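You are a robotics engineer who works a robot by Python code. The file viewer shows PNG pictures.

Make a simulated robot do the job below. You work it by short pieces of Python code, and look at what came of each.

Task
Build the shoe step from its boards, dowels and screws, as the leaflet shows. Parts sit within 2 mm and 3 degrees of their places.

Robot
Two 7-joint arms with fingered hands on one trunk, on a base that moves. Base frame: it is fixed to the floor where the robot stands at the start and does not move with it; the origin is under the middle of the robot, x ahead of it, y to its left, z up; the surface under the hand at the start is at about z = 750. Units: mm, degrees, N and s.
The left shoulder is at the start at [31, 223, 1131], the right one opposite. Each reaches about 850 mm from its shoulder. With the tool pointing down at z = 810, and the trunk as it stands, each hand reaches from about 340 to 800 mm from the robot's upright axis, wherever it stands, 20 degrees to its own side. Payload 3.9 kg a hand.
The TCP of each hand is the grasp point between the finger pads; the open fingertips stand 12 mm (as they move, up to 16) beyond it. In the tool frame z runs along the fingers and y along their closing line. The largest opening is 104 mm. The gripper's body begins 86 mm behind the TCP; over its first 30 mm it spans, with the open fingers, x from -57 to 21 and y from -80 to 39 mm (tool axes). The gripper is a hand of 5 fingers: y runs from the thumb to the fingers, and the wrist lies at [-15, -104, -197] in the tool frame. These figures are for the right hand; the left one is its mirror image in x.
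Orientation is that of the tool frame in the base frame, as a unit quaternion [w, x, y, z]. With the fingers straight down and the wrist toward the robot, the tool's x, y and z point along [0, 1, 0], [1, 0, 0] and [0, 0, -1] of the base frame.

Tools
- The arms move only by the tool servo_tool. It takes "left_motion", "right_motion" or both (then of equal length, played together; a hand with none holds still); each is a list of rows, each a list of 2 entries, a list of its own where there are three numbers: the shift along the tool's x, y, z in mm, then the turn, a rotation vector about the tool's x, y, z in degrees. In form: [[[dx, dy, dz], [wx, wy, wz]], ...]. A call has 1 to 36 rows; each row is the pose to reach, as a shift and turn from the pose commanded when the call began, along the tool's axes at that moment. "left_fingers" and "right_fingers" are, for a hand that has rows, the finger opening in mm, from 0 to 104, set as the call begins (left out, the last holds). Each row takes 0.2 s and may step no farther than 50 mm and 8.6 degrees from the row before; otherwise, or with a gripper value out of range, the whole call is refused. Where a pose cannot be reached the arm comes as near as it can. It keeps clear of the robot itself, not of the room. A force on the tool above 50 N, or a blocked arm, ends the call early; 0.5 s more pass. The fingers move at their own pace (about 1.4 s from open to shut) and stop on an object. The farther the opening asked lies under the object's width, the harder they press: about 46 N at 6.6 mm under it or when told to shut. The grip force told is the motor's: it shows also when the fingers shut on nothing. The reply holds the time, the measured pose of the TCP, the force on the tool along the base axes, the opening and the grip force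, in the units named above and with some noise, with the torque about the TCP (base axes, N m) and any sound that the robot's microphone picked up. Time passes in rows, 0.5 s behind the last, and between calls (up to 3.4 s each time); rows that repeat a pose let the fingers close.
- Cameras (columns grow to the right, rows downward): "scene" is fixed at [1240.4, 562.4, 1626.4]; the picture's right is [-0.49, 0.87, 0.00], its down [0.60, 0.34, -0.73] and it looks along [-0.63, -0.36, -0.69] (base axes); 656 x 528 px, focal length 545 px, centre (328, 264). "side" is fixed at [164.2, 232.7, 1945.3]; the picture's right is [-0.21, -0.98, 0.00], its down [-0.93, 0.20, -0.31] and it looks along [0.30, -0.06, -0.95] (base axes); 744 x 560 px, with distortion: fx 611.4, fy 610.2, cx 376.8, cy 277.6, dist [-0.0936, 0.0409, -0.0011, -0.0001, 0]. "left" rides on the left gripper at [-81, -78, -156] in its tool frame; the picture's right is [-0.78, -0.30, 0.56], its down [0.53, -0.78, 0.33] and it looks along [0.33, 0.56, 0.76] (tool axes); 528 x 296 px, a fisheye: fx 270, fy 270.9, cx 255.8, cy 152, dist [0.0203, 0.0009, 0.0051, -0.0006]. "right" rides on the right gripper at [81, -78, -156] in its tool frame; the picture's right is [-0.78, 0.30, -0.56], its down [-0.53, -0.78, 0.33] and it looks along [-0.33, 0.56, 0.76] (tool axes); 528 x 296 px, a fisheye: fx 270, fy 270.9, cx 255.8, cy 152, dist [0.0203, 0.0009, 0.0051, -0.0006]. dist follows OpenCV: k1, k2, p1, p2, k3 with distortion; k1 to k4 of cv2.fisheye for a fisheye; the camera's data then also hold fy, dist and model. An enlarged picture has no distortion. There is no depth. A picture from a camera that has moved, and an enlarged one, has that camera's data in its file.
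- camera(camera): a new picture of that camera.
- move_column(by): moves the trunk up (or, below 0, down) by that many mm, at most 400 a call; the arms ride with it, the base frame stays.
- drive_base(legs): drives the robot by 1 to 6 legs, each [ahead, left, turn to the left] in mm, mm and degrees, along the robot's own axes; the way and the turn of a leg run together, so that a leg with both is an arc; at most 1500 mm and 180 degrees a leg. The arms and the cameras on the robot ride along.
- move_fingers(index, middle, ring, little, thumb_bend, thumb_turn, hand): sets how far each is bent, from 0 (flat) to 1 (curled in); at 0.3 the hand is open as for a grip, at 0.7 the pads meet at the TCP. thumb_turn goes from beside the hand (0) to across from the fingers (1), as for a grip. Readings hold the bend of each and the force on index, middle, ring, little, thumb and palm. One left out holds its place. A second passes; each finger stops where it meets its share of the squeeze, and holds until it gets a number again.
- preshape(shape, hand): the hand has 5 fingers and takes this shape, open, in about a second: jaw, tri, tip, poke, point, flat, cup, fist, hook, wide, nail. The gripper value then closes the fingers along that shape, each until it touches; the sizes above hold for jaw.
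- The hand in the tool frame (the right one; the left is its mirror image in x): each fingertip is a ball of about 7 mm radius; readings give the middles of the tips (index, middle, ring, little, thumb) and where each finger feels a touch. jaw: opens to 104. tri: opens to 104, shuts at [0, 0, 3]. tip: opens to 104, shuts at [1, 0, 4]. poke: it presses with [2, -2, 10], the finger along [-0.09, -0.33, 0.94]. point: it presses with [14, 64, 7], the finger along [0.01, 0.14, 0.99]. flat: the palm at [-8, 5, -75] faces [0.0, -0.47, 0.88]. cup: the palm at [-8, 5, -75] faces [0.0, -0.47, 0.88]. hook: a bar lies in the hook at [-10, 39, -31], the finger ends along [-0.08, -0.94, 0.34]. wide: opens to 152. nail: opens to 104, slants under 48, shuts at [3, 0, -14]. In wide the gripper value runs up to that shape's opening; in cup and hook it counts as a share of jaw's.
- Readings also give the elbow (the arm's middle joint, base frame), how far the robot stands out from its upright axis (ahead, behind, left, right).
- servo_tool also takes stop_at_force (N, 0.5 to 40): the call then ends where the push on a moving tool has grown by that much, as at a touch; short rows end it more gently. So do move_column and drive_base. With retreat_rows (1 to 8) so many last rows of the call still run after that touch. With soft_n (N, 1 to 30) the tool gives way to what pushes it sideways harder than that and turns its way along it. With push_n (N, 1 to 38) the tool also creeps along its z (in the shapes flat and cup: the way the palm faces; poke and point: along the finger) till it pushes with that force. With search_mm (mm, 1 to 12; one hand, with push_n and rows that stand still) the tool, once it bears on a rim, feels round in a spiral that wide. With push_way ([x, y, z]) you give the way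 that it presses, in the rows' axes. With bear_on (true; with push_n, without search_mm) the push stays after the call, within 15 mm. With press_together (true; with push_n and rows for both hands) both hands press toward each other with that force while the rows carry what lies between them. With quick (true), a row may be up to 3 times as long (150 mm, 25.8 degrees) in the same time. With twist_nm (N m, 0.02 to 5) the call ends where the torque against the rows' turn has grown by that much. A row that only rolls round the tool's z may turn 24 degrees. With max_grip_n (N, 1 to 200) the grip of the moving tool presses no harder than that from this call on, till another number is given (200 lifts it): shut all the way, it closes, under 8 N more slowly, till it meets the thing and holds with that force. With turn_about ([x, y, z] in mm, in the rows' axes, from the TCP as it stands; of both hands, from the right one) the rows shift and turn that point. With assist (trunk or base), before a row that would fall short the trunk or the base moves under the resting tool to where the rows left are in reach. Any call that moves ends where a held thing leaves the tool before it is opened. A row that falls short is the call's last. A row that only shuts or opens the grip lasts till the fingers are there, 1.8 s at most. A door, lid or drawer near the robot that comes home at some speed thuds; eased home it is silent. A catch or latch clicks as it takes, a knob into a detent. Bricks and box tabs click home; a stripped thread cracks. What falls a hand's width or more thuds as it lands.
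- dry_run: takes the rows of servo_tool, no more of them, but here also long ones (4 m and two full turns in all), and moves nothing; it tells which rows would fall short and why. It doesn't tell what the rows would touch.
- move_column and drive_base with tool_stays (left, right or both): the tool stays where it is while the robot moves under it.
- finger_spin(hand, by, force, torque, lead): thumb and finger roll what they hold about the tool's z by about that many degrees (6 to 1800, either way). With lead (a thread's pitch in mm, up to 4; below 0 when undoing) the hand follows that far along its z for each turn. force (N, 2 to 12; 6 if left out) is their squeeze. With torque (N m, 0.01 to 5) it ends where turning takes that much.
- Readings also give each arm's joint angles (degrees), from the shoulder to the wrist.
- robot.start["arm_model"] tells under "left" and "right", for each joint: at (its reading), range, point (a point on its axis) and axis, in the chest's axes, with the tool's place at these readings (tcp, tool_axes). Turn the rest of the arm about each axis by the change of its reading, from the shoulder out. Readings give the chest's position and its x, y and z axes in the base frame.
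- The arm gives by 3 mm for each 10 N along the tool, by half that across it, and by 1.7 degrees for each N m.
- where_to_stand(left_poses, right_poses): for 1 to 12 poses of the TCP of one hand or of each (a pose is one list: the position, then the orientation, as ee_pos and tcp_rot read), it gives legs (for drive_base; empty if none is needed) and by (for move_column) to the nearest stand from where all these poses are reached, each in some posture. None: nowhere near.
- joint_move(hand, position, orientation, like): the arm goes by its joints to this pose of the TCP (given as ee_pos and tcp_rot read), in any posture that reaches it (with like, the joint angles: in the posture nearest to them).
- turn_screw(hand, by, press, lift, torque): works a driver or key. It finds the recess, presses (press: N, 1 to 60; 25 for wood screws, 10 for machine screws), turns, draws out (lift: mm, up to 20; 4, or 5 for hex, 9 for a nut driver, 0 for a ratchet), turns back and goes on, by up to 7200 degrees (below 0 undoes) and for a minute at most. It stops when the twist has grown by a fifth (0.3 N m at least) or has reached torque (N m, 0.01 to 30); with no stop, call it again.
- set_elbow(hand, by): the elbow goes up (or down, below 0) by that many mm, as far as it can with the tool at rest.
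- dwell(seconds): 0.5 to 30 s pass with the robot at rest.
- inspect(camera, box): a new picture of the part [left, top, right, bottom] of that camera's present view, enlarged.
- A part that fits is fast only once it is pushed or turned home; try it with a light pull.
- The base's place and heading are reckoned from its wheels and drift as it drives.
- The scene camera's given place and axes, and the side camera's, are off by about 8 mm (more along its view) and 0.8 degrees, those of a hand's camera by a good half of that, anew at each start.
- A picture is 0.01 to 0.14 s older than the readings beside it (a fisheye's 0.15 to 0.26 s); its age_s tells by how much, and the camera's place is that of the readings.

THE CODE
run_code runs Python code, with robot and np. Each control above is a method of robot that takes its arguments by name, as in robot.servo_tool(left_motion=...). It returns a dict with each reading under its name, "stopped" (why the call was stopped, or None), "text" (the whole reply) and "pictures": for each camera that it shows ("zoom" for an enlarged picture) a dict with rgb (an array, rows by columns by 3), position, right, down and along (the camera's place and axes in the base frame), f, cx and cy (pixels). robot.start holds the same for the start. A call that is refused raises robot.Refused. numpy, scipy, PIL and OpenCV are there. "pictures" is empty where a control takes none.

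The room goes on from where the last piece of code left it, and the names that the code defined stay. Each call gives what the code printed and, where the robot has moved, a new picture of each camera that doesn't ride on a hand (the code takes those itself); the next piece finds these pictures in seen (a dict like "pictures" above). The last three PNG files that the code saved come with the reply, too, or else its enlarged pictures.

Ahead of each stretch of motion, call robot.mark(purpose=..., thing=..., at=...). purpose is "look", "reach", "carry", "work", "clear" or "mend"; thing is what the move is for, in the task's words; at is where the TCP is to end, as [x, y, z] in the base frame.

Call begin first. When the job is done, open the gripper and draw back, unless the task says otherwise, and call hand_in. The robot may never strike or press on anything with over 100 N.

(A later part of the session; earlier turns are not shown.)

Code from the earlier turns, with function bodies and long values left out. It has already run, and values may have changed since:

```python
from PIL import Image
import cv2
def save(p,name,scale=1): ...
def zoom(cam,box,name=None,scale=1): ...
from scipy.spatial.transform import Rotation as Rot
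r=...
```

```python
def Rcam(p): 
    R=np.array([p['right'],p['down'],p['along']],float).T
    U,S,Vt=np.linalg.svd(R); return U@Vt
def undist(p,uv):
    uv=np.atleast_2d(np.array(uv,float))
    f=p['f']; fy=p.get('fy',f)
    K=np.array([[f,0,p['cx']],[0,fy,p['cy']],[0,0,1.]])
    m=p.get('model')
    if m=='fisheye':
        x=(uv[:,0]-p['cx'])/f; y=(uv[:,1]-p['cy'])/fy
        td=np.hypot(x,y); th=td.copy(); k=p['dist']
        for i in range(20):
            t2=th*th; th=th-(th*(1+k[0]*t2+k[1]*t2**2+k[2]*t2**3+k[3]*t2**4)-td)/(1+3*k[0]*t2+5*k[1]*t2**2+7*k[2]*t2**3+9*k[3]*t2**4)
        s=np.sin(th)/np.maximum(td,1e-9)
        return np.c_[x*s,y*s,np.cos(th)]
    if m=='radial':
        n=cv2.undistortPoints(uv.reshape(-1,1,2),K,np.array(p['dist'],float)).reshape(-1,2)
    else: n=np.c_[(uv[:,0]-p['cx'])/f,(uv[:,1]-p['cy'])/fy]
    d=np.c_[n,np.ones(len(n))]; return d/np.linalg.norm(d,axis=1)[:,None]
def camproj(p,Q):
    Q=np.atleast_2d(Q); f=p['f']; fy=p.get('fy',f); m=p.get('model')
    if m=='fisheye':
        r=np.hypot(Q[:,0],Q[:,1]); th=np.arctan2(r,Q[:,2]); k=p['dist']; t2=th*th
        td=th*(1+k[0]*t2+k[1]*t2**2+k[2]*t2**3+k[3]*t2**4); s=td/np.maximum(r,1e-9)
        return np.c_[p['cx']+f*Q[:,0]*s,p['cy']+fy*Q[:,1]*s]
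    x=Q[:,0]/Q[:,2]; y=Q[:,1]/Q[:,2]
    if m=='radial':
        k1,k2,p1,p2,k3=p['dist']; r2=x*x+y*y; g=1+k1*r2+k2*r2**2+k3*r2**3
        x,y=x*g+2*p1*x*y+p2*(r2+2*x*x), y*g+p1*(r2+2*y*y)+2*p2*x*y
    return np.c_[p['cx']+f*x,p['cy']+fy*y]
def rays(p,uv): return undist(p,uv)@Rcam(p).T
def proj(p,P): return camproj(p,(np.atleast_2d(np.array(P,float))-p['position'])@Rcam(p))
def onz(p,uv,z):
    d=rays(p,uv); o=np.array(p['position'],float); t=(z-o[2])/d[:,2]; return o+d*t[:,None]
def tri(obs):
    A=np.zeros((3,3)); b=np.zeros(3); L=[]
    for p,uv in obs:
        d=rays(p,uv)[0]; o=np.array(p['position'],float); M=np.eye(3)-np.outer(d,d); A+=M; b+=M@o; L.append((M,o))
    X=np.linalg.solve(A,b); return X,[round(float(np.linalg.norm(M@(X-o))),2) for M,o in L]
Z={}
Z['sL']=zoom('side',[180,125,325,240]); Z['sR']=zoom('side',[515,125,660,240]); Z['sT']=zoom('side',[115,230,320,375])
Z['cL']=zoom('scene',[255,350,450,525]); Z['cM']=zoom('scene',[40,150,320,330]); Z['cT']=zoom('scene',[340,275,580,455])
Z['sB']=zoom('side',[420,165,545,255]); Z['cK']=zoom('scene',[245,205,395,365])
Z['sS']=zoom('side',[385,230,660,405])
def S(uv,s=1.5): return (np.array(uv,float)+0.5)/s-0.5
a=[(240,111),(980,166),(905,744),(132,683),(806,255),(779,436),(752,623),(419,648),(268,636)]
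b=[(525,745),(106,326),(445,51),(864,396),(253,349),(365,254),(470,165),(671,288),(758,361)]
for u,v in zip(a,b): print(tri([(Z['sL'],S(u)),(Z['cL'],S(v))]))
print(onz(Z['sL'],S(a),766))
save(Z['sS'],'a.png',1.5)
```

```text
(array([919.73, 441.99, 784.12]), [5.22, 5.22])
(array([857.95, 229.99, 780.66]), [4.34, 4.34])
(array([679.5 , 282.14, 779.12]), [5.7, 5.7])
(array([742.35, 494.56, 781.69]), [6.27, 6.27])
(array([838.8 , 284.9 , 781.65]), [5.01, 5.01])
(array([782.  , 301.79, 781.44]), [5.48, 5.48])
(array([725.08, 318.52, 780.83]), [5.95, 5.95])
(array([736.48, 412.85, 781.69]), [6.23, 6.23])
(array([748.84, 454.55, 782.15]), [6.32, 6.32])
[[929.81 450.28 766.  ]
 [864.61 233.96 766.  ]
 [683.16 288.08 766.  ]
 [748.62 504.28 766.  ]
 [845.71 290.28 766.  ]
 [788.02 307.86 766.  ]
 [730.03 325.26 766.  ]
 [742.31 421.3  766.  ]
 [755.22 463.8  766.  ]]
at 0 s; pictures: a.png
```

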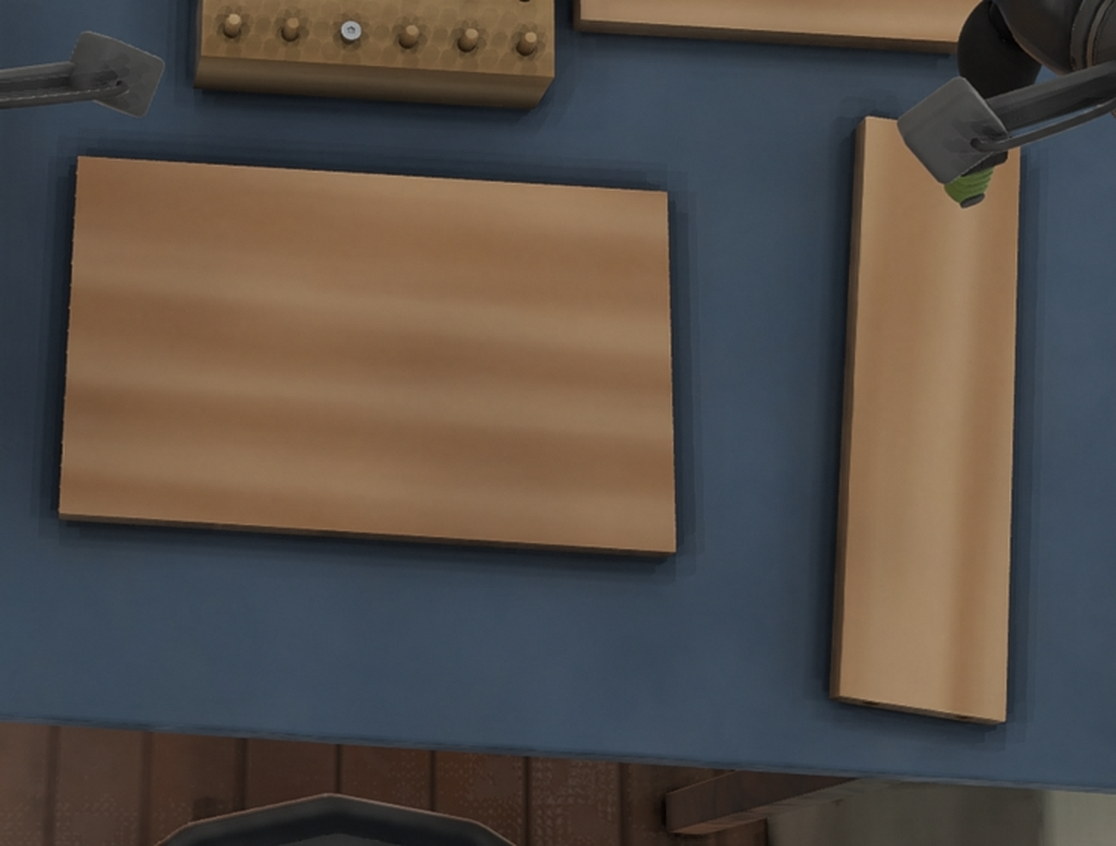

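```python
z=zoom('left',[240,100,390,250],'a.png',2); print({k:v for k,v in z.items() if k!='rgb'},z['rgb'].shape); Z['l0a']=z
z=zoom('right',[75,35,205,165],'b.png',2); print({k:v for k,v in z.items() if k!='rgb'},z['rgb'].shape); Z['r0a']=z
z=zoom('right',[0,0,60,40],'c.png',2); print({k:v for k,v in z.items() if k!='rgb'},z['rgb'].shape)
```

```text
{'position': array([ 466.1,  116.6, 1145.3]), 'right': array([-0.3 , -0.78, -0.56]), 'down': array([-0.78,  0.53, -0.33]), 'along': array([ 0.55,  0.33, -0.76]), 'f': 843.5, 'cx': 51.4, 'cy': 179.3, 'age_s': 0.204} (528, 528, 3)
{'position': array([ 373.1, -144.3, 1192.8]), 'right': array([ 0.3 , -0.78,  0.56]), 'down': array([-0.78, -0.53, -0.33]), 'along': array([ 0.55, -0.34, -0.76]), 'f': 811.8, 'cx': 682.4, 'cy': 461.2, 'age_s': 0.205} (528, 528, 3)
{'position': array([ 373.1, -144.3, 1192.8]), 'right': array([ 0.3 , -0.78,  0.56]), 'down': array([-0.78, -0.53, -0.33]), 'along': array([ 0.55, -0.34, -0.76]), 'f': 837.9, 'cx': 1310.7, 'cy': 875.1, 'age_s': 0.205} (528, 528, 3)
at 0 s; pictures: a.png, b.png, c.png
```

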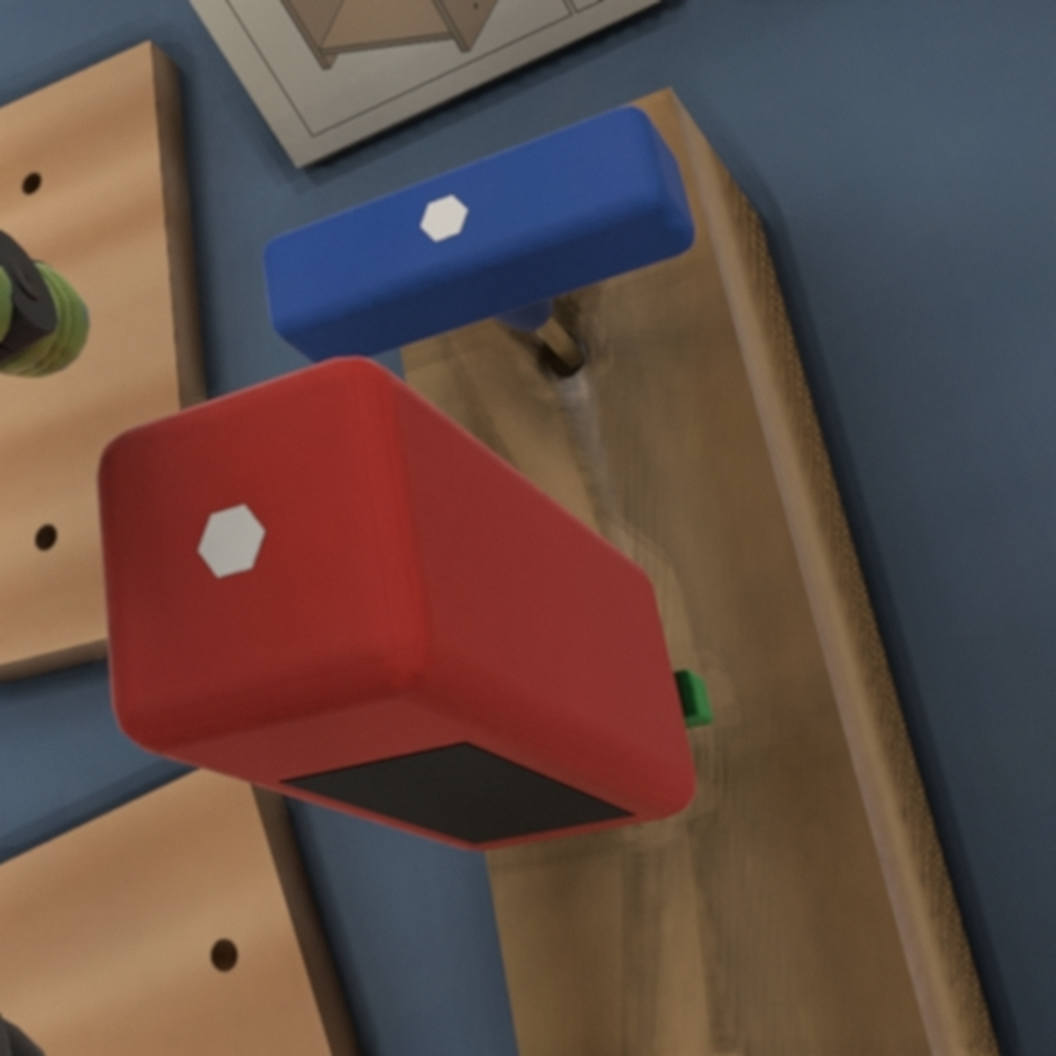

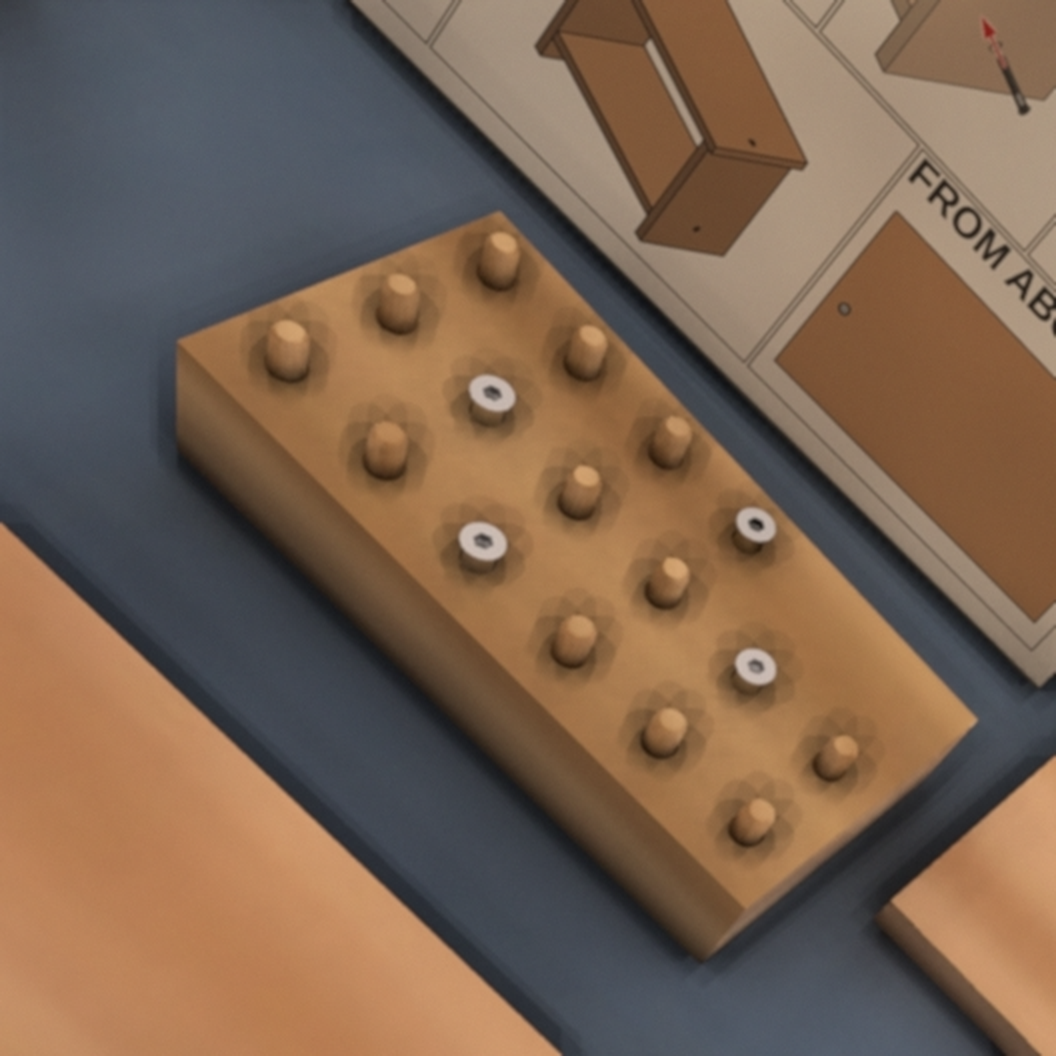

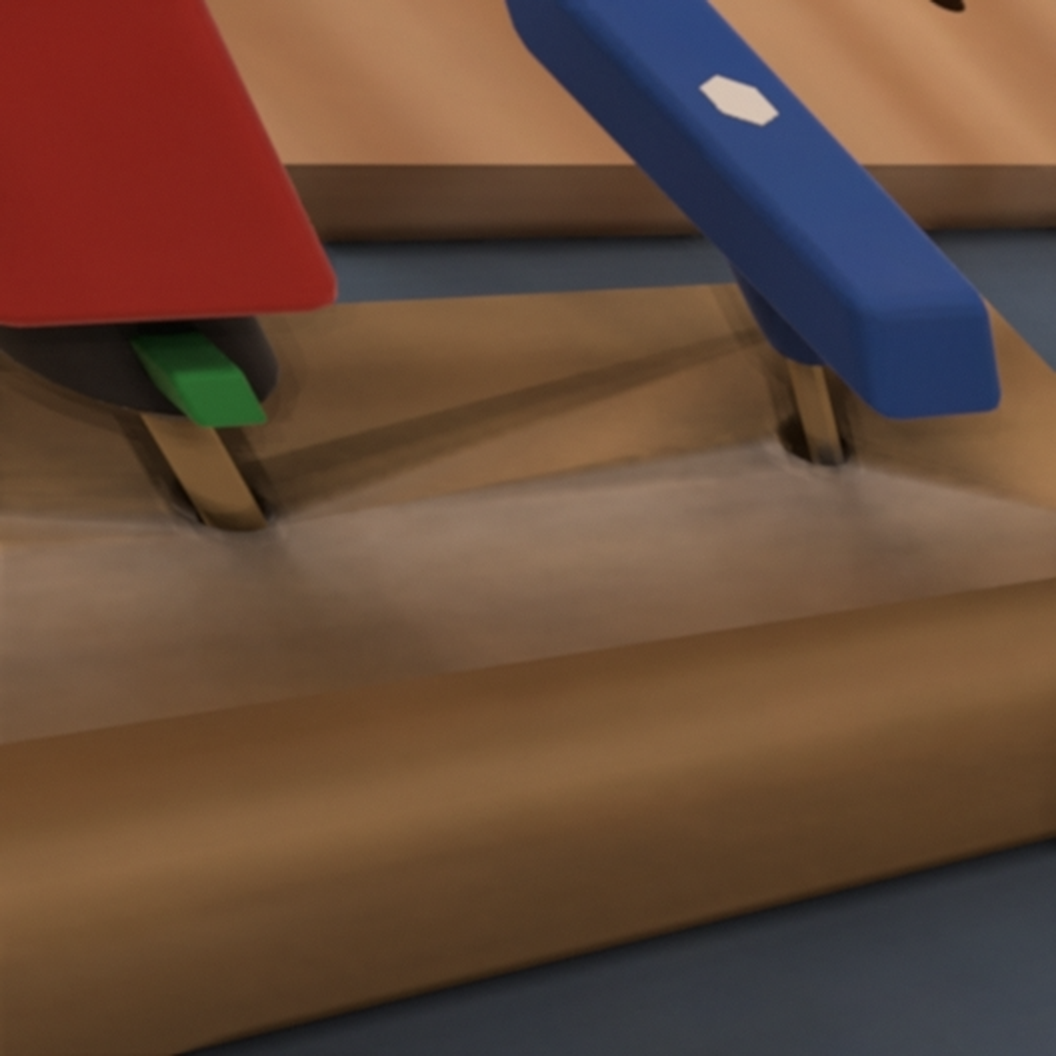

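```python
from scipy.optimize import least_squares
from scipy import ndimage as ndi
from PIL import ImageDraw
SIZE={'side':(744,560),'scene':(656,528),'left':(528,296),'right':(528,296)}
CAL={c:np.zeros(6) for c in SIZE}   # shift (camera axes, mm), turn (camera axes, deg)
BASEC={0:np.zeros(3)}; STN=0        # per-stand correction of the odometry: dx,dy,dheading
def base_corr(b):
    Rz=Rot.from_euler('z',b[2],degrees=True).as_matrix(); c=np.array([500.,100,0])
    return Rz, c-Rz@c+np.array([b[0],b[1],0])
def corr(p,cam,cal=None,stn=None):
    d=CAL[cam] if cal is None else cal
    R=Rcam(p); q=dict(p); pos=np.array(p['position'],float)+R@d[:3]; R2=R@Rot.from_rotvec(np.radians(d[3:])).as_matrix()
    if cam in('left','right'):
        Rz,t=base_corr(BASEC[STN if stn is None else stn]); pos=Rz@pos+t; R2=Rz@R2
    q['position']=pos; q['right'],q['down'],q['along']=R2.T; q['raw']=p; q['cam']=cam; q['stn']=STN if stn is None else stn
    return q
def shot(cam): return corr(robot.camera(camera=cam)['pictures'][cam],cam)
def zoomc(cam,box): return corr(zoom(cam,box),cam)
def zoom_at(cam,P,half_mm=25,full=None):
    full=full or shot(cam); P=np.array(P,float)
    Q=(P-full['position'])@Rcam(full)
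    if Q[2]<=5: return None
    uv=proj(full,P)[0]; W,H=SIZE[cam]
    if not(2<uv[0]<W-2 and 2<uv[1]<H-2): return None
    h=max(full['f']*half_mm/np.linalg.norm(Q), 44 if cam!='side' else 46)
    h=min(h,H/2); x0=np.clip(uv[0]-h,0,W-2*h); y0=np.clip(uv[1]-h,0,H-2*h)
    return zoomc(cam,[x0,y0,x0+2*h,y0+2*h])
def blob(p,uv,rad,dark=True,search=None):
    g=cv2.GaussianBlur(p['rgb'].astype(np.float32),(0,0),0.8); g=g[...,0]*0.6+g[...,1]*0.4 if dark else g[...,2]
    s=int(search or 3*rad)+int(rad)+3; u,v=int(round(uv[0])),int(round(uv[1])); H,W=g.shape
    x0,x1,y0,y1=max(0,u-s),min(W,u+s+1),max(0,v-s),min(H,v+s+1)
    if x1-x0<5 or y1-y0<5: return None
    sub=g[y0:y1,x0:x1]; sub=sub if dark else -sub
    resp=cv2.GaussianBlur(sub,(0,0),rad*0.6)-cv2.GaussianBlur(sub,(0,0),rad*1.5)
    yy,xx=np.mgrid[y0:y1,x0:x1]; resp=np.where(np.hypot(xx-uv[0],yy-uv[1])<=(search or 3*rad),resp,1e9)
    j,i=np.unravel_index(np.argmin(resp),resp.shape); rr=np.hypot(xx-x0-i,yy-y0-j)
    bg=np.median(sub[(rr>1.6*rad)&(rr<2.2*rad)]); fg=np.percentile(sub[rr<0.9*rad],50 if dark else 30)
    m=(sub<(bg+fg)/2)&(rr<2.2*rad); m=ndi.binary_fill_holes(m); lab,n=ndi.label(m)
    if n==0: return None
    k=lab[j,i] or np.argmax(np.bincount(lab[lab>0])); m=lab==k
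    return np.array([xx[m].mean(),yy[m].mean()]),np.sqrt(m.sum()/np.pi),bg-fg
def crop(p,uv,h,marks=(),out=200,label=''):
    s=out/(2*h); M=np.array([[s,0,out/2-0.5-s*uv[0]],[0,s,out/2-0.5-s*uv[1]]]); im=cv2.warpAffine(p['rgb'],M,(out,out),flags=cv2.INTER_CUBIC)
    for m,c in marks:
        q=M@np.r_[m,1]; cv2.drawMarker(im,(int(round(q[0])),int(round(q[1]))),c,cv2.MARKER_CROSS,9,1)
    cv2.putText(im,label,(2,12),cv2.FONT_HERSHEY_SIMPLEX,0.45,(255,255,0),1); return im
def montage(ims,name,cols=7):
    h,w=ims[0].shape[:2]; rows=(len(ims)+cols-1)//cols; M=np.zeros((rows*h,min(cols,len(ims))*w,3),np.uint8)
    for k,im in enumerate(ims): M[k//cols*h:k//cols*h+h,k%cols*w:k%cols*w+w]=im
    Image.fromarray(M).save(name)
PT={}
for n,u in zip(['B_f','B_s','B_b','B_r2','B_r1'],a[4:]): PT[n]=onz(Z['sL'],S(u),772)[0]
for n,u in zip(['A_r1','A_r2','A_b','A_f'],[(247,174),(392,182),(709,247),(731,611)]): PT[n]=onz(Z['sR'],S(u),772)[0]
PT['A_s']=(PT['A_b']+PT['A_f'])/2
for n,u in zip(['T_l1','T_ls','T_l2','T_r1'],[(133,332),(135,452),(139,589),(976,219)]): PT[n]=onz(Z['sT'],S(u),772)[0]
PT['T_rs']=PT['T_r1']+PT['T_ls']-PT['T_l1']; PT['T_r2']=PT['T_r1']+PT['T_l2']-PT['T_l1']
for n,u in zip(['S1','S2','S3','S4'],[(471,513),(343,385),(735,409),(605,282)]): PT[n]=onz(Z['sB'],S(u),815)[0]
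print(tri([(Z['cK'],S((337,412))),(Z['l0a'],S((443,218),2))]))
PT['key']=tri([(Z['cK'],S((337,412))),(Z['l0a'],S((443,218),2))])[0]
def sight(cam,names,search_mm=15):
    full=shot(cam); out=[]; ims=[]
    for n in names:
        p=zoom_at(cam,PT[n],30,full)
        if p is None: continue
        uv=proj(p,PT[n])[0]; dz=((PT[n]-p['position'])@Rcam(p))[2]; k=p['f']/dz
        dark=not(n[0]=='S' and n[1].isdigit() or n in('key','drv')); b=blob(p,uv,(3.8 if dark else 5)*k,dark,search_mm*k)
        if b is None: continue
        out.append(dict(n=n,cam=cam,p=p,uv=b[0],stn=STN)); ims.append(crop(p,b[0],16*k,[(b[0],(255,0,0)),(uv,(0,255,0))],150,cam[:2]+' '+n+' %.0f'%b[2]))
    return out,ims
CAND=[];IMS=[]
for cam in ['side','scene','left','right']:
    o,i=sight(cam,list(PT),22 if cam=='scene' else 15); CAND+=o; IMS+=i
for k,im in enumerate(IMS): cv2.putText(im,str(k),(2,145),cv2.FONT_HERSHEY_SIMPLEX,0.5,(0,255,255),1)
montage(IMS,'a.png',9)
```

```text
(array([645.76, 150.15, 881.07]), [8.96, 8.96])
at 0 s; pictures: a.png
```

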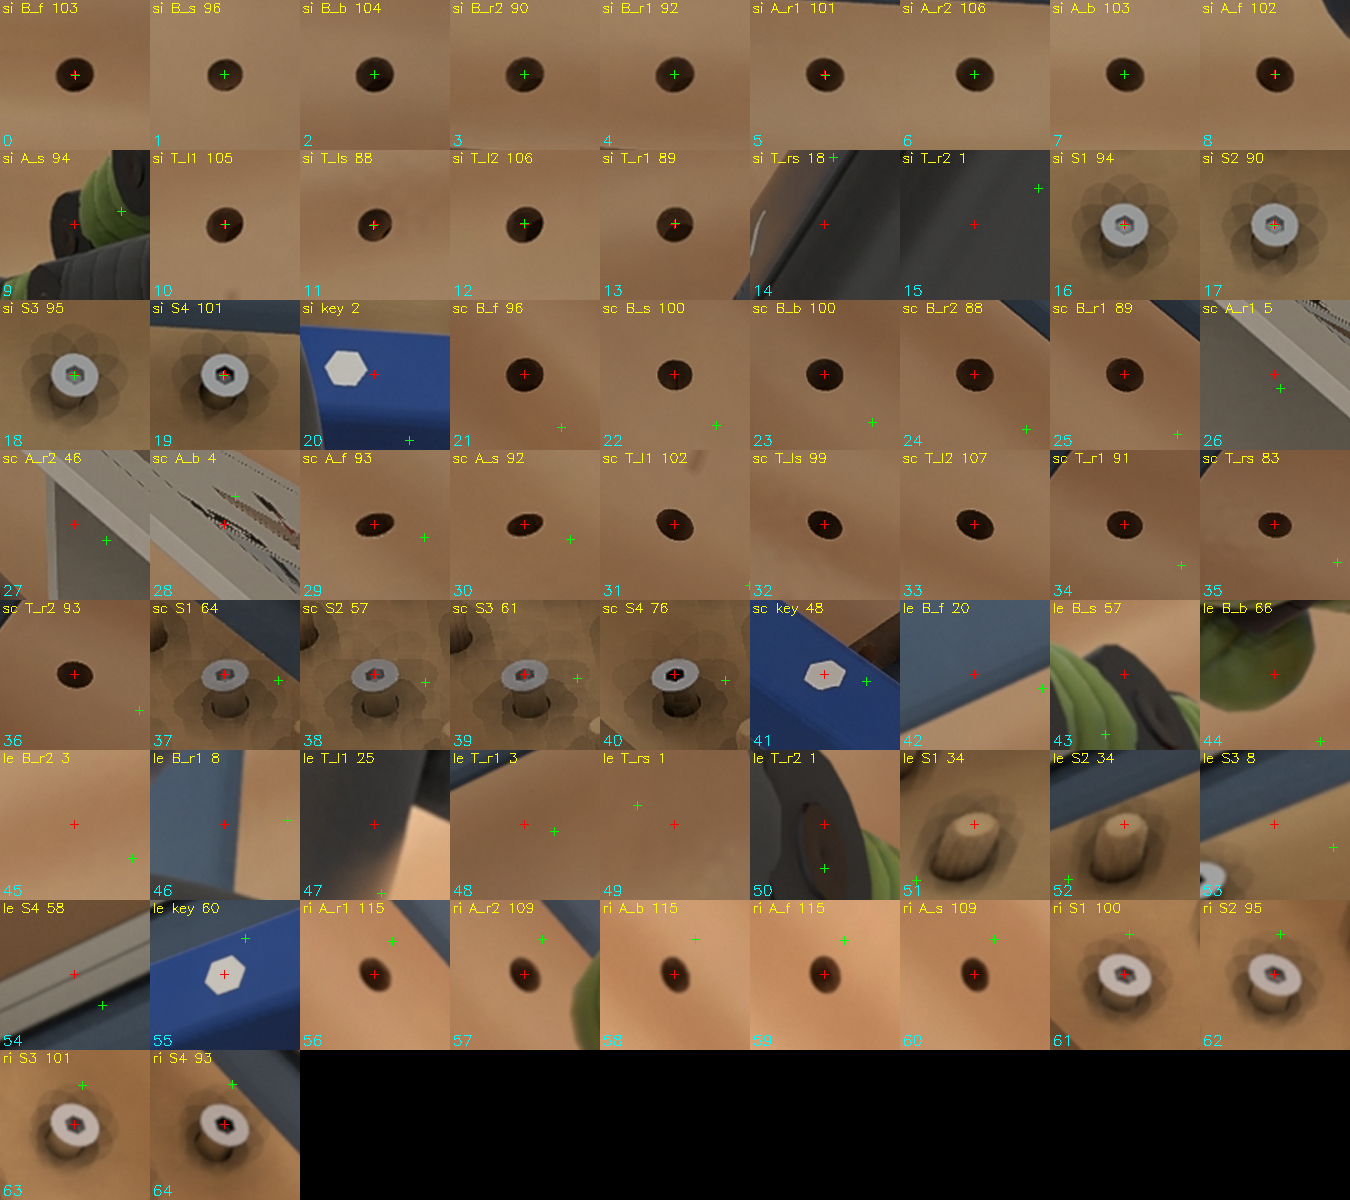

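```python
OBS=[CAND[k] for k in [0,1,2,3,4,5,6,7,8,10,11,12,13,16,17,18,19,21,22,23,24,25,29,30,31,32,33,34,35,36,37,38,39,40,41,55,56,57,58,59,60,61,62,63,64]]
def addobs(n,p,uv,w=1): OBS.append(dict(n=n,cam=p['cam'],p=p,uv=np.array(uv,float),stn=p['stn'],w=w))
pl=corr(Z['l0a'],'left')
for n,u in [('B_f',(32,183)),('B_b',(46,537)),('T_r1',(224,955))]: addobs(n,pl,blob(pl,S(u,2),6)[0])
pf=corr(p0_left,'left')
for n,u in [('S1',(974,190)),('S2',(916,167)),('S3',(1024,128)),('S4',(968,107))]: addobs(n,pf,S(u,2),0.3)
CAMS=['side','scene','left','right']
PRI={'side':(8,0.8),'scene':(8,0.8),'left':(10,4),'right':(5,0.5)}
EXTRA=[]   # extra residual functions of the point dict
def BA(verbose=True):
    global CAL
    names=sorted({o['n'] for o in OBS}); stns=sorted({o['stn'] for o in OBS if o['cam'] in('left','right')}-{0})
    for o in OBS:
        if 'd' not in o: raw=o['p']['raw']; o['d']=undist(raw,o['uv'])[0]; o['R']=Rcam(raw); o['o']=np.array(raw['position'],float)
    ci=np.array([CAMS.index(o['cam']) for o in OBS]); ni=np.array([names.index(o['n']) for o in OBS])
    si=np.array([(stns.index(o['stn'])+1 if o['cam'] in('left','right') and o['stn'] in stns else 0) for o in OBS])
    D=np.array([o['d'] for o in OBS]); R=np.array([o['R'] for o in OBS]); O=np.array([o['o'] for o in OBS]); W=np.array([o.get('w',1)*(1 if o['cam'] in('side','scene') else 0.5) for o in OBS])
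    def un(x): return x[:24].reshape(4,6),x[24:24+3*len(stns)].reshape(-1,3),x[24+3*len(stns):].reshape(-1,3)
    def errs(x):
        c,b,P=un(x); dR=Rot.from_rotvec(np.radians(c[:,3:])).as_matrix()
        bc=[base_corr(np.zeros(3))]+[base_corr(q) for q in b]; Rz=np.array([q[0] for q in bc])[si]; t=np.array([q[1] for q in bc])[si]
        o=np.einsum('nij,nj->ni',Rz,O+np.einsum('nij,nj->ni',R,c[ci,:3]))+t; d=np.einsum('nij,nj->ni',Rz@R@dR[ci],D)
        return np.cross(P[ni]-o,d)
    def res(x):
        c,b,P=un(x); r=[(errs(x)*W[:,None]/0.2).ravel()]
        for k,cn in enumerate(CAMS): r+= [c[k,:3]/PRI[cn][0],c[k,3:]/PRI[cn][1]]
        r.append((b/np.array([20,20,2])).ravel()); Pd=dict(zip(names,P))
        r.append(((P-np.array([PT[n] for n in names]))/200).ravel())
        for f in EXTRA: r.append(np.ravel(f(Pd)))
        return np.concatenate(r)
    x0=np.r_[np.concatenate([CAL[c] for c in CAMS]),np.ravel([BASEC[s] for s in stns]),np.ravel([PT[n] for n in names])]
    s=least_squares(res,x0,loss='soft_l1',f_scale=3); c,b,P=un(s.x)
    for k,cn in enumerate(CAMS): CAL[cn]=c[k]
    for k,st in enumerate(stns): BASEC[st]=b[k]
    for n,q in zip(names,P): PT[n]=q
    e=np.linalg.norm(errs(s.x),axis=1)
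    if verbose:
        for cn in CAMS: print(cn,CAL[cn],'rms %.2f'%np.sqrt(np.mean(e[ci==CAMS.index(cn)]**2)))
        print('stands',{k:v for k,v in BASEC.items() if k}); print('worst',[(OBS[k]['cam'],OBS[k]['n'],k,round(e[k],2)) for k in np.argsort(-e)[:5]])
    return e
FLAT=[n for n in PT if n[1]=='_']
def ex_flat(P):
    z=np.array([P[n][2] for n in FLAT if n in P]); return np.r_[(z-z.mean())/0.1,(z.mean()-766)/5]
EXTRA.append(ex_flat)
BA()
for n in PT: print(n,PT[n])
```

```text
side [ 3.81  2.4   2.52 -0.39  0.11 -0.08] rms 0.03
scene [ 2.34  4.48 -2.08  0.19  0.58  0.16] rms 0.03
left [-0.12 -8.82  7.76  0.17 -0.69 -0.08] rms 0.31
right [-0.56  1.83 -2.18 -0.25  0.11 -0.35] rms 0.07
stands {}
worst [('left', 'S3', np.int64(50), np.float64(0.54)), ('left', 'S4', np.int64(51), np.float64(0.48)), ('left', 'S2', np.int64(49), np.float64(0.44)), ('left', 'B_f', np.int64(45), np.float64(0.16)), ('left', 'T_r1', np.int64(47), np.float64(0.13))]
B_f [829.44 285.97 767.96]
B_s [772.19 303.25 767.97]
B_b [714.88 320.54 767.97]
B_r2 [726.88 415.87 767.96]
B_r1 [739.51 457.95 767.96]
A_r1 [ 742.21 -274.19  767.96]
A_r2 [ 730.35 -316.46  767.96]
A_b [ 689.47 -403.43  767.96]
A_f [ 574.23 -371.15  767.96]
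A_s [ 631.81 -387.4   767.96]
T_l1 [607.7  627.58 767.96]
T_ls [560.9  630.71 767.96]
T_l2 [508.18 634.18 767.95]
T_r1 [586.46 309.14 767.96]
T_rs [539.74 312.15 767.96]
T_r2 [487.05 315.67 767.96]
S1 [592.9  -63.28 807.01]
S2 [629.75 -42.49 807.06]
S3 [ 605.49 -129.02  806.97]
S4 [ 642.47 -108.22  807.07]
key [648.97 156.98 888.04]
at 0 s; pictures: none, as the robot has not moved
```

```python
ZC={k:corr(v,{'s':'side','c':'scene','l':'left','r':'right'}[k[0]]) for k,v in Z.items()}
ZT=767.96
def quad(name,p,px,s=1.5,z=ZT):
    Q=onz(p,S(px,s),z); print(name,Q[:,:2].round(1).tolist(),'len',[round(np.linalg.norm(Q[(i+1)%len(Q)]-Q[i]),1) for i in range(len(Q))],'ang',[round(np.degrees(np.arctan2(*(Q[(i+1)%len(Q)]-Q[i])[[1,0]])),2) for i in range(len(Q))]); return Q
QB=quad('B',ZC['sL'],a[:4]); quad('Bsc',ZC['cL'],b[:4])
QA=quad('A',ZC['sR'],[(125,115),(863,157),(896,727),(133,683)])
QS=quad('shelf',ZC['sS'],[(78,156),(667,191),(676,551),(59,514)])
QR=quad('rail',ZC['sS'],[(865,116),(1021,126),(1006,721),(841,696)])
quad('railsc',ZC['cM'],[(441,327),(853,154),(919,206),(505,388)],1.8)
QT=quad('top',ZC['cT'],[(784,694),(49,327),(241,77),(916,372)])
# thickness from the vertical corner edges
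def height(p,top,bot,s=1.5,z=ZT):
    X=onz(p,S([top],s),z)[0]; d=rays(p,S([bot],s))[0]; o=p['position']; t=np.dot(X[:2]-o[:2],d[:2])/np.dot(d[:2],d[:2]); return z-(o[2]+t*d[2])
print(height(ZC['cT'],(49,327),(50,348)),height(ZC['cT'],(784,694),(776,714)),height(ZC['cL'],(106,326),(108,346)),height(ZC['cM'],(919,206),(917,224),1.8))
ps=corr(p0_side,'side'); pc=corr(p0_scene,'scene')
QTab=quad('table',ps,[(104,96),(978,143),(1018,611),(0,546)],1.5,752)
def ortho(p,z,x0=150,x1=1250,y0=-650,y1=1050,mm=1.5):
    xs=np.arange(x1,x0,-mm); ys=np.arange(y1,y0,-mm); X,Y=np.meshgrid(xs,ys,indexing='ij')
    uv=proj(p,np.c_[X.ravel(),Y.ravel(),np.full(X.size,z)]).astype(np.float32)
    im=cv2.remap(p['rgb'],uv[:,0].reshape(X.shape),uv[:,1].reshape(X.shape),cv2.INTER_CUBIC)
    for x in range(int(np.ceil(x0/100))*100,int(x1),100):
        j=int((x1-x)/mm); im[j,::4]=(255,255,0); cv2.putText(im,str(x),(2,j-2),0,0.4,(255,255,0),1)
    for y in range(int(np.ceil(y0/100))*100,int(y1),100):
        i=int((y1-y)/mm); im[::4,min(i,im.shape[1]-1)]=(255,255,0); cv2.putText(im,str(y),(i+2,12),0,0.4,(255,255,0),1)
    return im
save(ortho(ps,760),'a.png')
```

```text
B [[912.1, 444.5], [848.0, 230.1], [668.6, 283.7], [733.1, 498.2]] len [np.float64(223.8), np.float64(187.2), np.float64(224.0), np.float64(186.9)] ang [np.float64(-106.64), np.float64(163.37), np.float64(73.26), np.float64(-16.69)]
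Bsc [[912.5, 444.3], [848.8, 231.1], [669.0, 284.6], [733.6, 498.7]] len [np.float64(222.5), np.float64(187.6), np.float64(223.6), np.float64(187.0)] ang [np.float64(-106.63), np.float64(163.43), np.float64(73.2), np.float64(-16.9)]
A [[769.1, -243.7], [709.2, -458.9], [529.5, -406.4], [588.5, -193.4]] len [np.float64(223.4), np.float64(187.2), np.float64(221.1), np.float64(187.5)] ang [np.float64(-105.57), np.float64(163.73), np.float64(74.52), np.float64(-15.58)]
shelf [[568.7, 82.4], [487.7, -209.4], [307.4, -159.2], [387.8, 132.8]] len [np.float64(302.8), np.float64(187.2), np.float64(302.8), np.float64(187.8)] ang [np.float64(-105.51), np.float64(164.42), np.float64(74.6), np.float64(-15.59)]
rail [[506.1, -322.1], [484.1, -399.5], [195.5, -290.1], [223.2, -216.2]] len [np.float64(80.5), np.float64(308.7), np.float64(78.9), np.float64(302.0)] ang [np.float64(-105.84), np.float64(159.24), np.float64(69.39), np.float64(-20.51)]
railsc [[478.4, -395.6], [195.9, -288.3], [225.5, -214.2], [505.1, -320.5]] len [np.float64(302.1), np.float64(79.8), np.float64(299.1), np.float64(79.7)] ang [np.float64(159.19), np.float64(68.21), np.float64(-20.82), np.float64(-109.59)]
top [[653.1, 643.9], [631.4, 286.7], [431.2, 299.8], [454.9, 657.6]] len [np.float64(357.8), np.float64(200.6), np.float64(358.6), np.float64(198.7)] ang [np.float64(-93.47), np.float64(176.25), np.float64(86.21), np.float64(-3.97)]
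16.262681094684012 15.78626750209014 14.662222546200496 13.93809805925548
table [[1201.7, 752.7], [833.3, -567.8], [146.3, -375.2], [507.5, 929.5]] len [np.float64(1370.9), np.float64(713.5), np.float64(1353.8), np.float64(716.3)] ang [np.float64(-105.59), np.float64(164.34), np.float64(74.53), np.float64(-14.29)]
at 0 s; pictures: a.png
```

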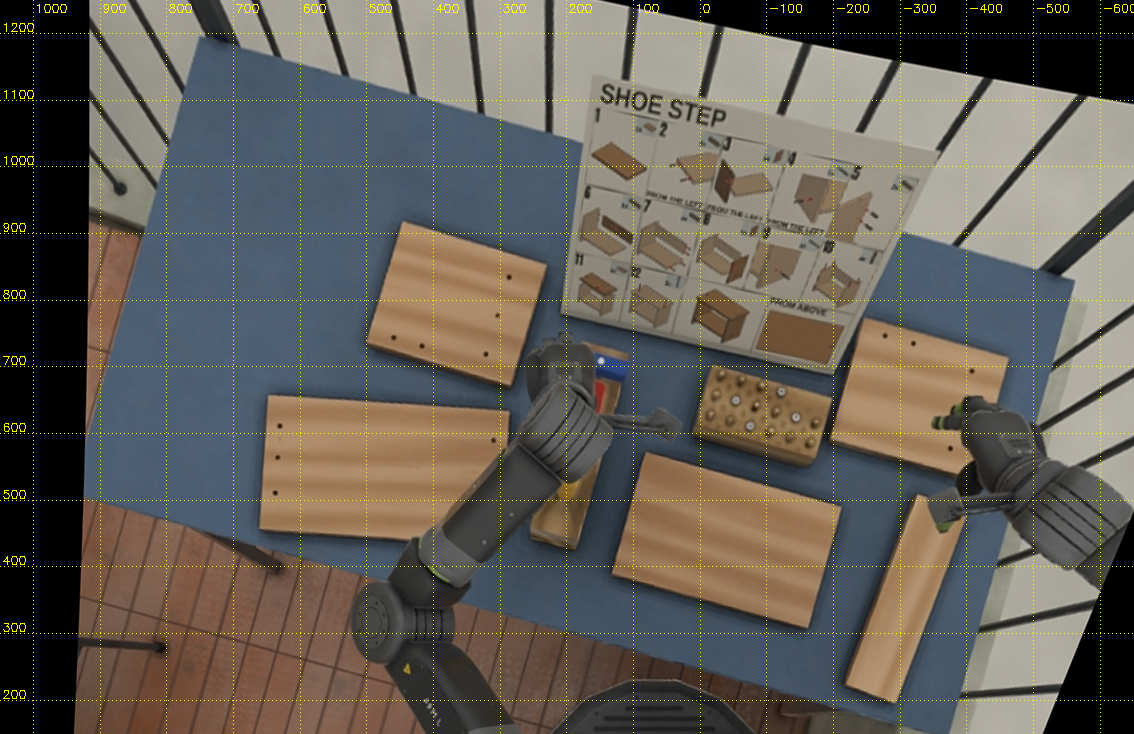

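```python
Z['rail1']=zoomc('scene',[0,0,330,265]); save(Z['rail1'],'a.png',1.6)
Z['rail2']=zoomc('side',[560,0,744,560]); save(Z['rail2'],'b.png',1.6)
Z['rail3']=zoomc('scene',[300,0,656,290]); save(Z['rail3'],'c.png',1.6)
```

```text
at 0 s; pictures: a.png, b.png, c.png
```

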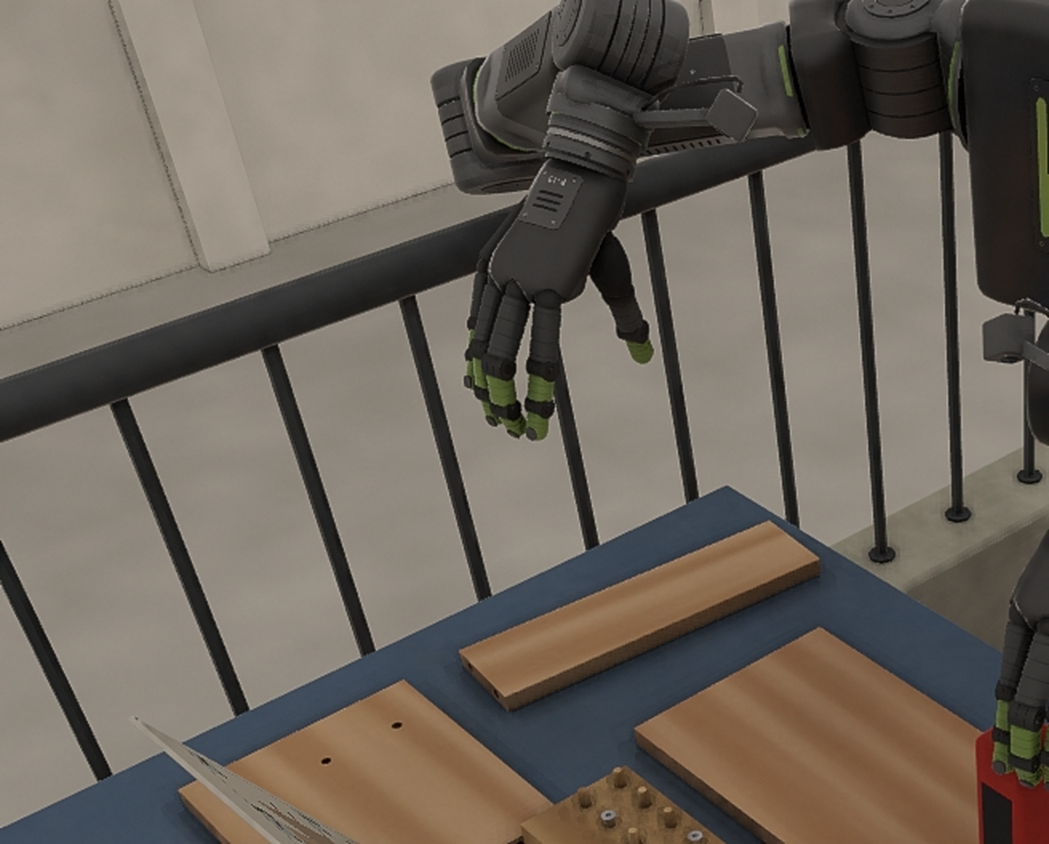

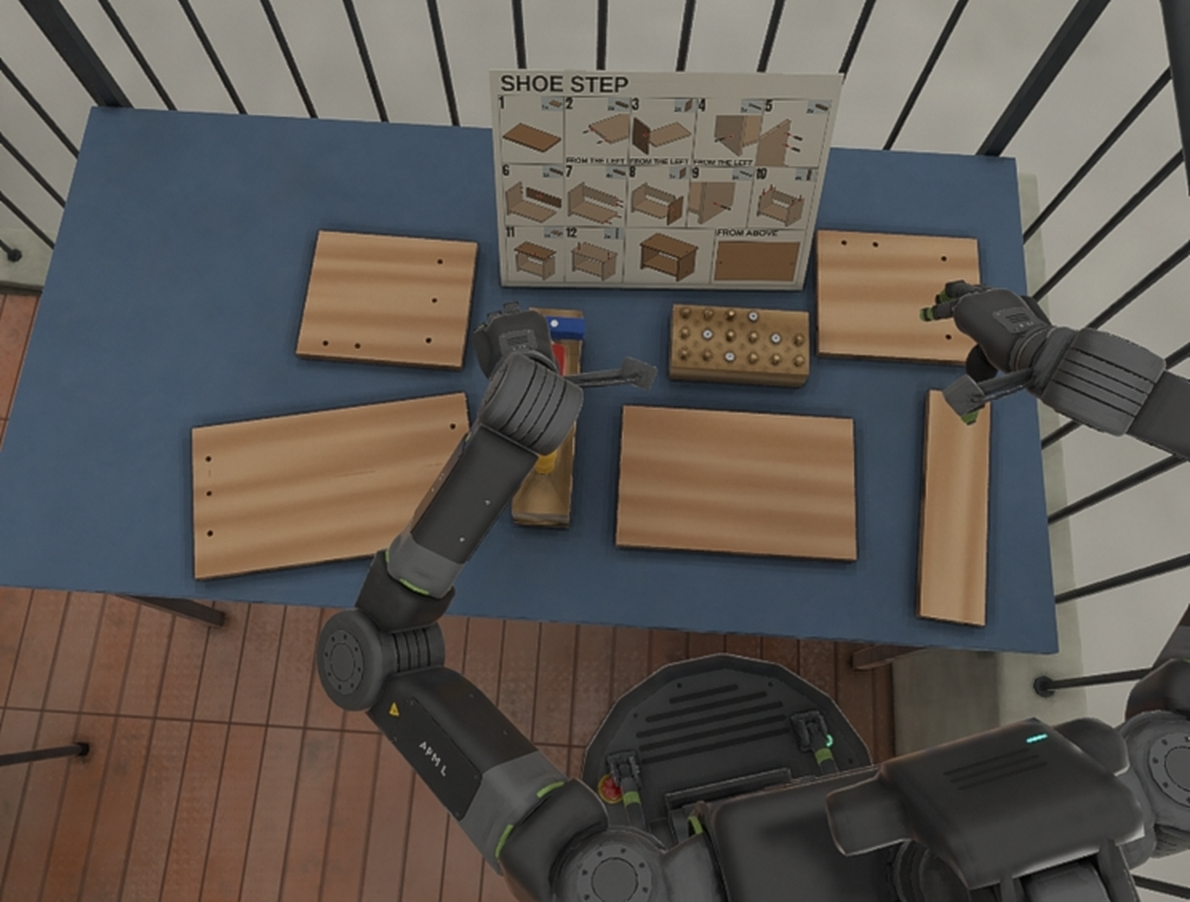

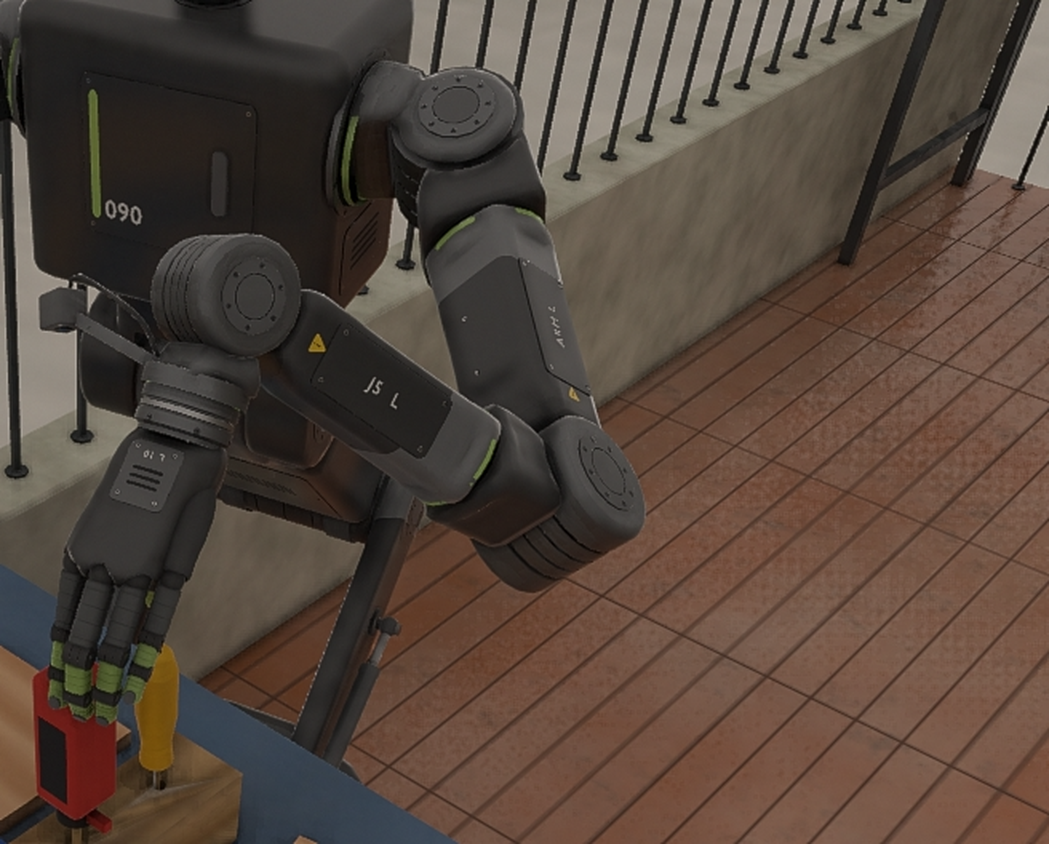

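```python
TH=np.radians(-15.6); U_=np.array([np.cos(TH),np.sin(TH),0]); V_=np.array([-np.sin(TH),np.cos(TH),0]); W_=np.array([0,0,1.])
RT=np.c_[U_,V_,W_]
def tb(P): return np.array(P,float)@RT
def bs(*Q): 
    Q=np.array(Q[0] if len(Q)==1 else Q,float); return Q@RT.T
for u in [(881,555),(958,514),(1030,477)]:
    X,e=tri([(Z['rail2'],S((1044,686),1.6)),(Z['rail1'],S(u,1.6))]); print('baluster',tb(X),e)
def line2(p,uv):
    o=tb(p['position']); d=tb(rays(p,uv)[0]); return o[1:],d[1:]
for u in [(0,410),(400,270),(750,152)]:
    o1,d1=line2(Z['rail1'],S(u,1.6)); o2,d2=line2(Z['rail2'],S((1176,20),1.6))
    t=np.linalg.solve(np.c_[d1,-d2],o2-o1); print('top rail V,z',o1+t[0]*d1)
for n,Q in [('A',QA),('B',QB),('shelf',QS),('rail',QR),('top',QT),('table',QTab)]: print(n,tb(Q)[:,:2].round(0).tolist())
for n in ['S1','S2','S3','S4','key']: print(n,tb(PT[n]))
print('table edge',tb(onz(ZC['sS'],S([(20,722),(500,750),(1100,787)]),752)))
X,e=tri([(ZC['sB'],S((138,570))),(ZC['cM'],S((867,642),1.8))]); print('block',tb(X),e); zb=X[2]
print(tb(onz(ZC['sB'],S([(152,215),(920,260),(923,617),(138,570)]),zb)))
print('dowel',tb(tri([(ZC['sB'],S((211,488))),(ZC['cM'],S((825,621),1.8))])[0]))
print('rack h',height(ZC['cK'],(316,651),(325,761),z=815))
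X,e=tri([(ZC['cK'],S((197,553))),(ZC['l0a'],S((670,88),2))]); print('rack',tb(X),e)
print(tb(onz(ZC['cK'],S([(197,553),(316,651),(783,300),(672,228)]),X[2])))
print('leaflet',tb(onz(ps,S([(489,260),(779,264)]),755)), tb(tri([(ps,S((815,61))),(ZC['cM'],S((8,414),1.8))])[0]))
print('driver top', tb(tri([(ZC['l0a'],S((231,540),2)),(ZC['cK'],S((497,140)))])[0]), 'hole',tb(onz(ZC['cK'],S([(505,424),(350,532),(645,322)]),X[2])))
print('base', tb(onz(Z['rail2'],S([(722,655),(590,740),(868,745),(650,676),(800,672)],1.6),330)))
```

```text
baluster [ 172.17 -270.01  697.48] [59.68, 59.68]
baluster [ 154.85 -205.92  780.17] [83.69, 83.69]
baluster [ 141.29 -149.53  851.99] [104.53, 104.53]
top rail V,z [-404.94 1009.9 ]
top rail V,z [-404.87 1010.01]
top rail V,z [-409.06 1004.17]
A [[806.0, -28.0], [806.0, -251.0], [619.0, -249.0], [619.0, -28.0]]
B [[759.0, 673.0], [755.0, 450.0], [568.0, 453.0], [572.0, 677.0]]
shelf [[526.0, 232.0], [526.0, -71.0], [339.0, -71.0], [338.0, 232.0]]
rail [[574.0, -174.0], [574.0, -255.0], [266.0, -227.0], [273.0, -148.0]]
top [[456.0, 796.0], [531.0, 446.0], [335.0, 405.0], [261.0, 756.0]]
table [[955.0, 1048.0], [955.0, -323.0], [242.0, -322.0], [239.0, 1032.0]]
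S1 [588.08  98.5  807.01]
S2 [617.97 128.43 807.06]
S3 [617.89  38.56 806.97]
S4 [647.91  68.54 807.07]
key [582.85 325.72 888.04]
table edge [[ 237.39  245.32  752.  ]
 [ 238.89   12.38  752.  ]
 [ 239.79 -276.77  752.  ]]
block [573.49 172.9  797.29] [0.51, 0.51]
[[662.91 173.14 797.29]
 [662.98  -6.31 797.29]
 [573.16  -6.19 797.29]
 [573.12 173.3  797.29]]
dowel [587.85 158.68 812.61]
rack h 69.22154000169235
rack [632.92 294.19 822.19] [0.25, 0.25]
[[632.8  294.43 822.19]
 [632.97 364.4  822.19]
 [359.44 363.22 822.19]
 [358.8  297.47 822.19]]
leaflet [[699.15 410.62 755.  ]
 [720.93  -7.58 755.  ]] [ 865.74    3.42 1018.07]
driver top [498.97 328.84 975.01] hole [[497.33 330.54 822.19]
 [582.86 329.03 822.19]
 [411.8  330.15 822.19]]
base [[ 253.19   33.92  330.  ]
 [ 103.13  246.68  330.  ]
 [ 124.3  -206.7   330.  ]
 [ 211.16  153.08  330.  ]
 [ 233.68  -96.59  330.  ]]
at 0 s; pictures: none, as the robot has not moved
```

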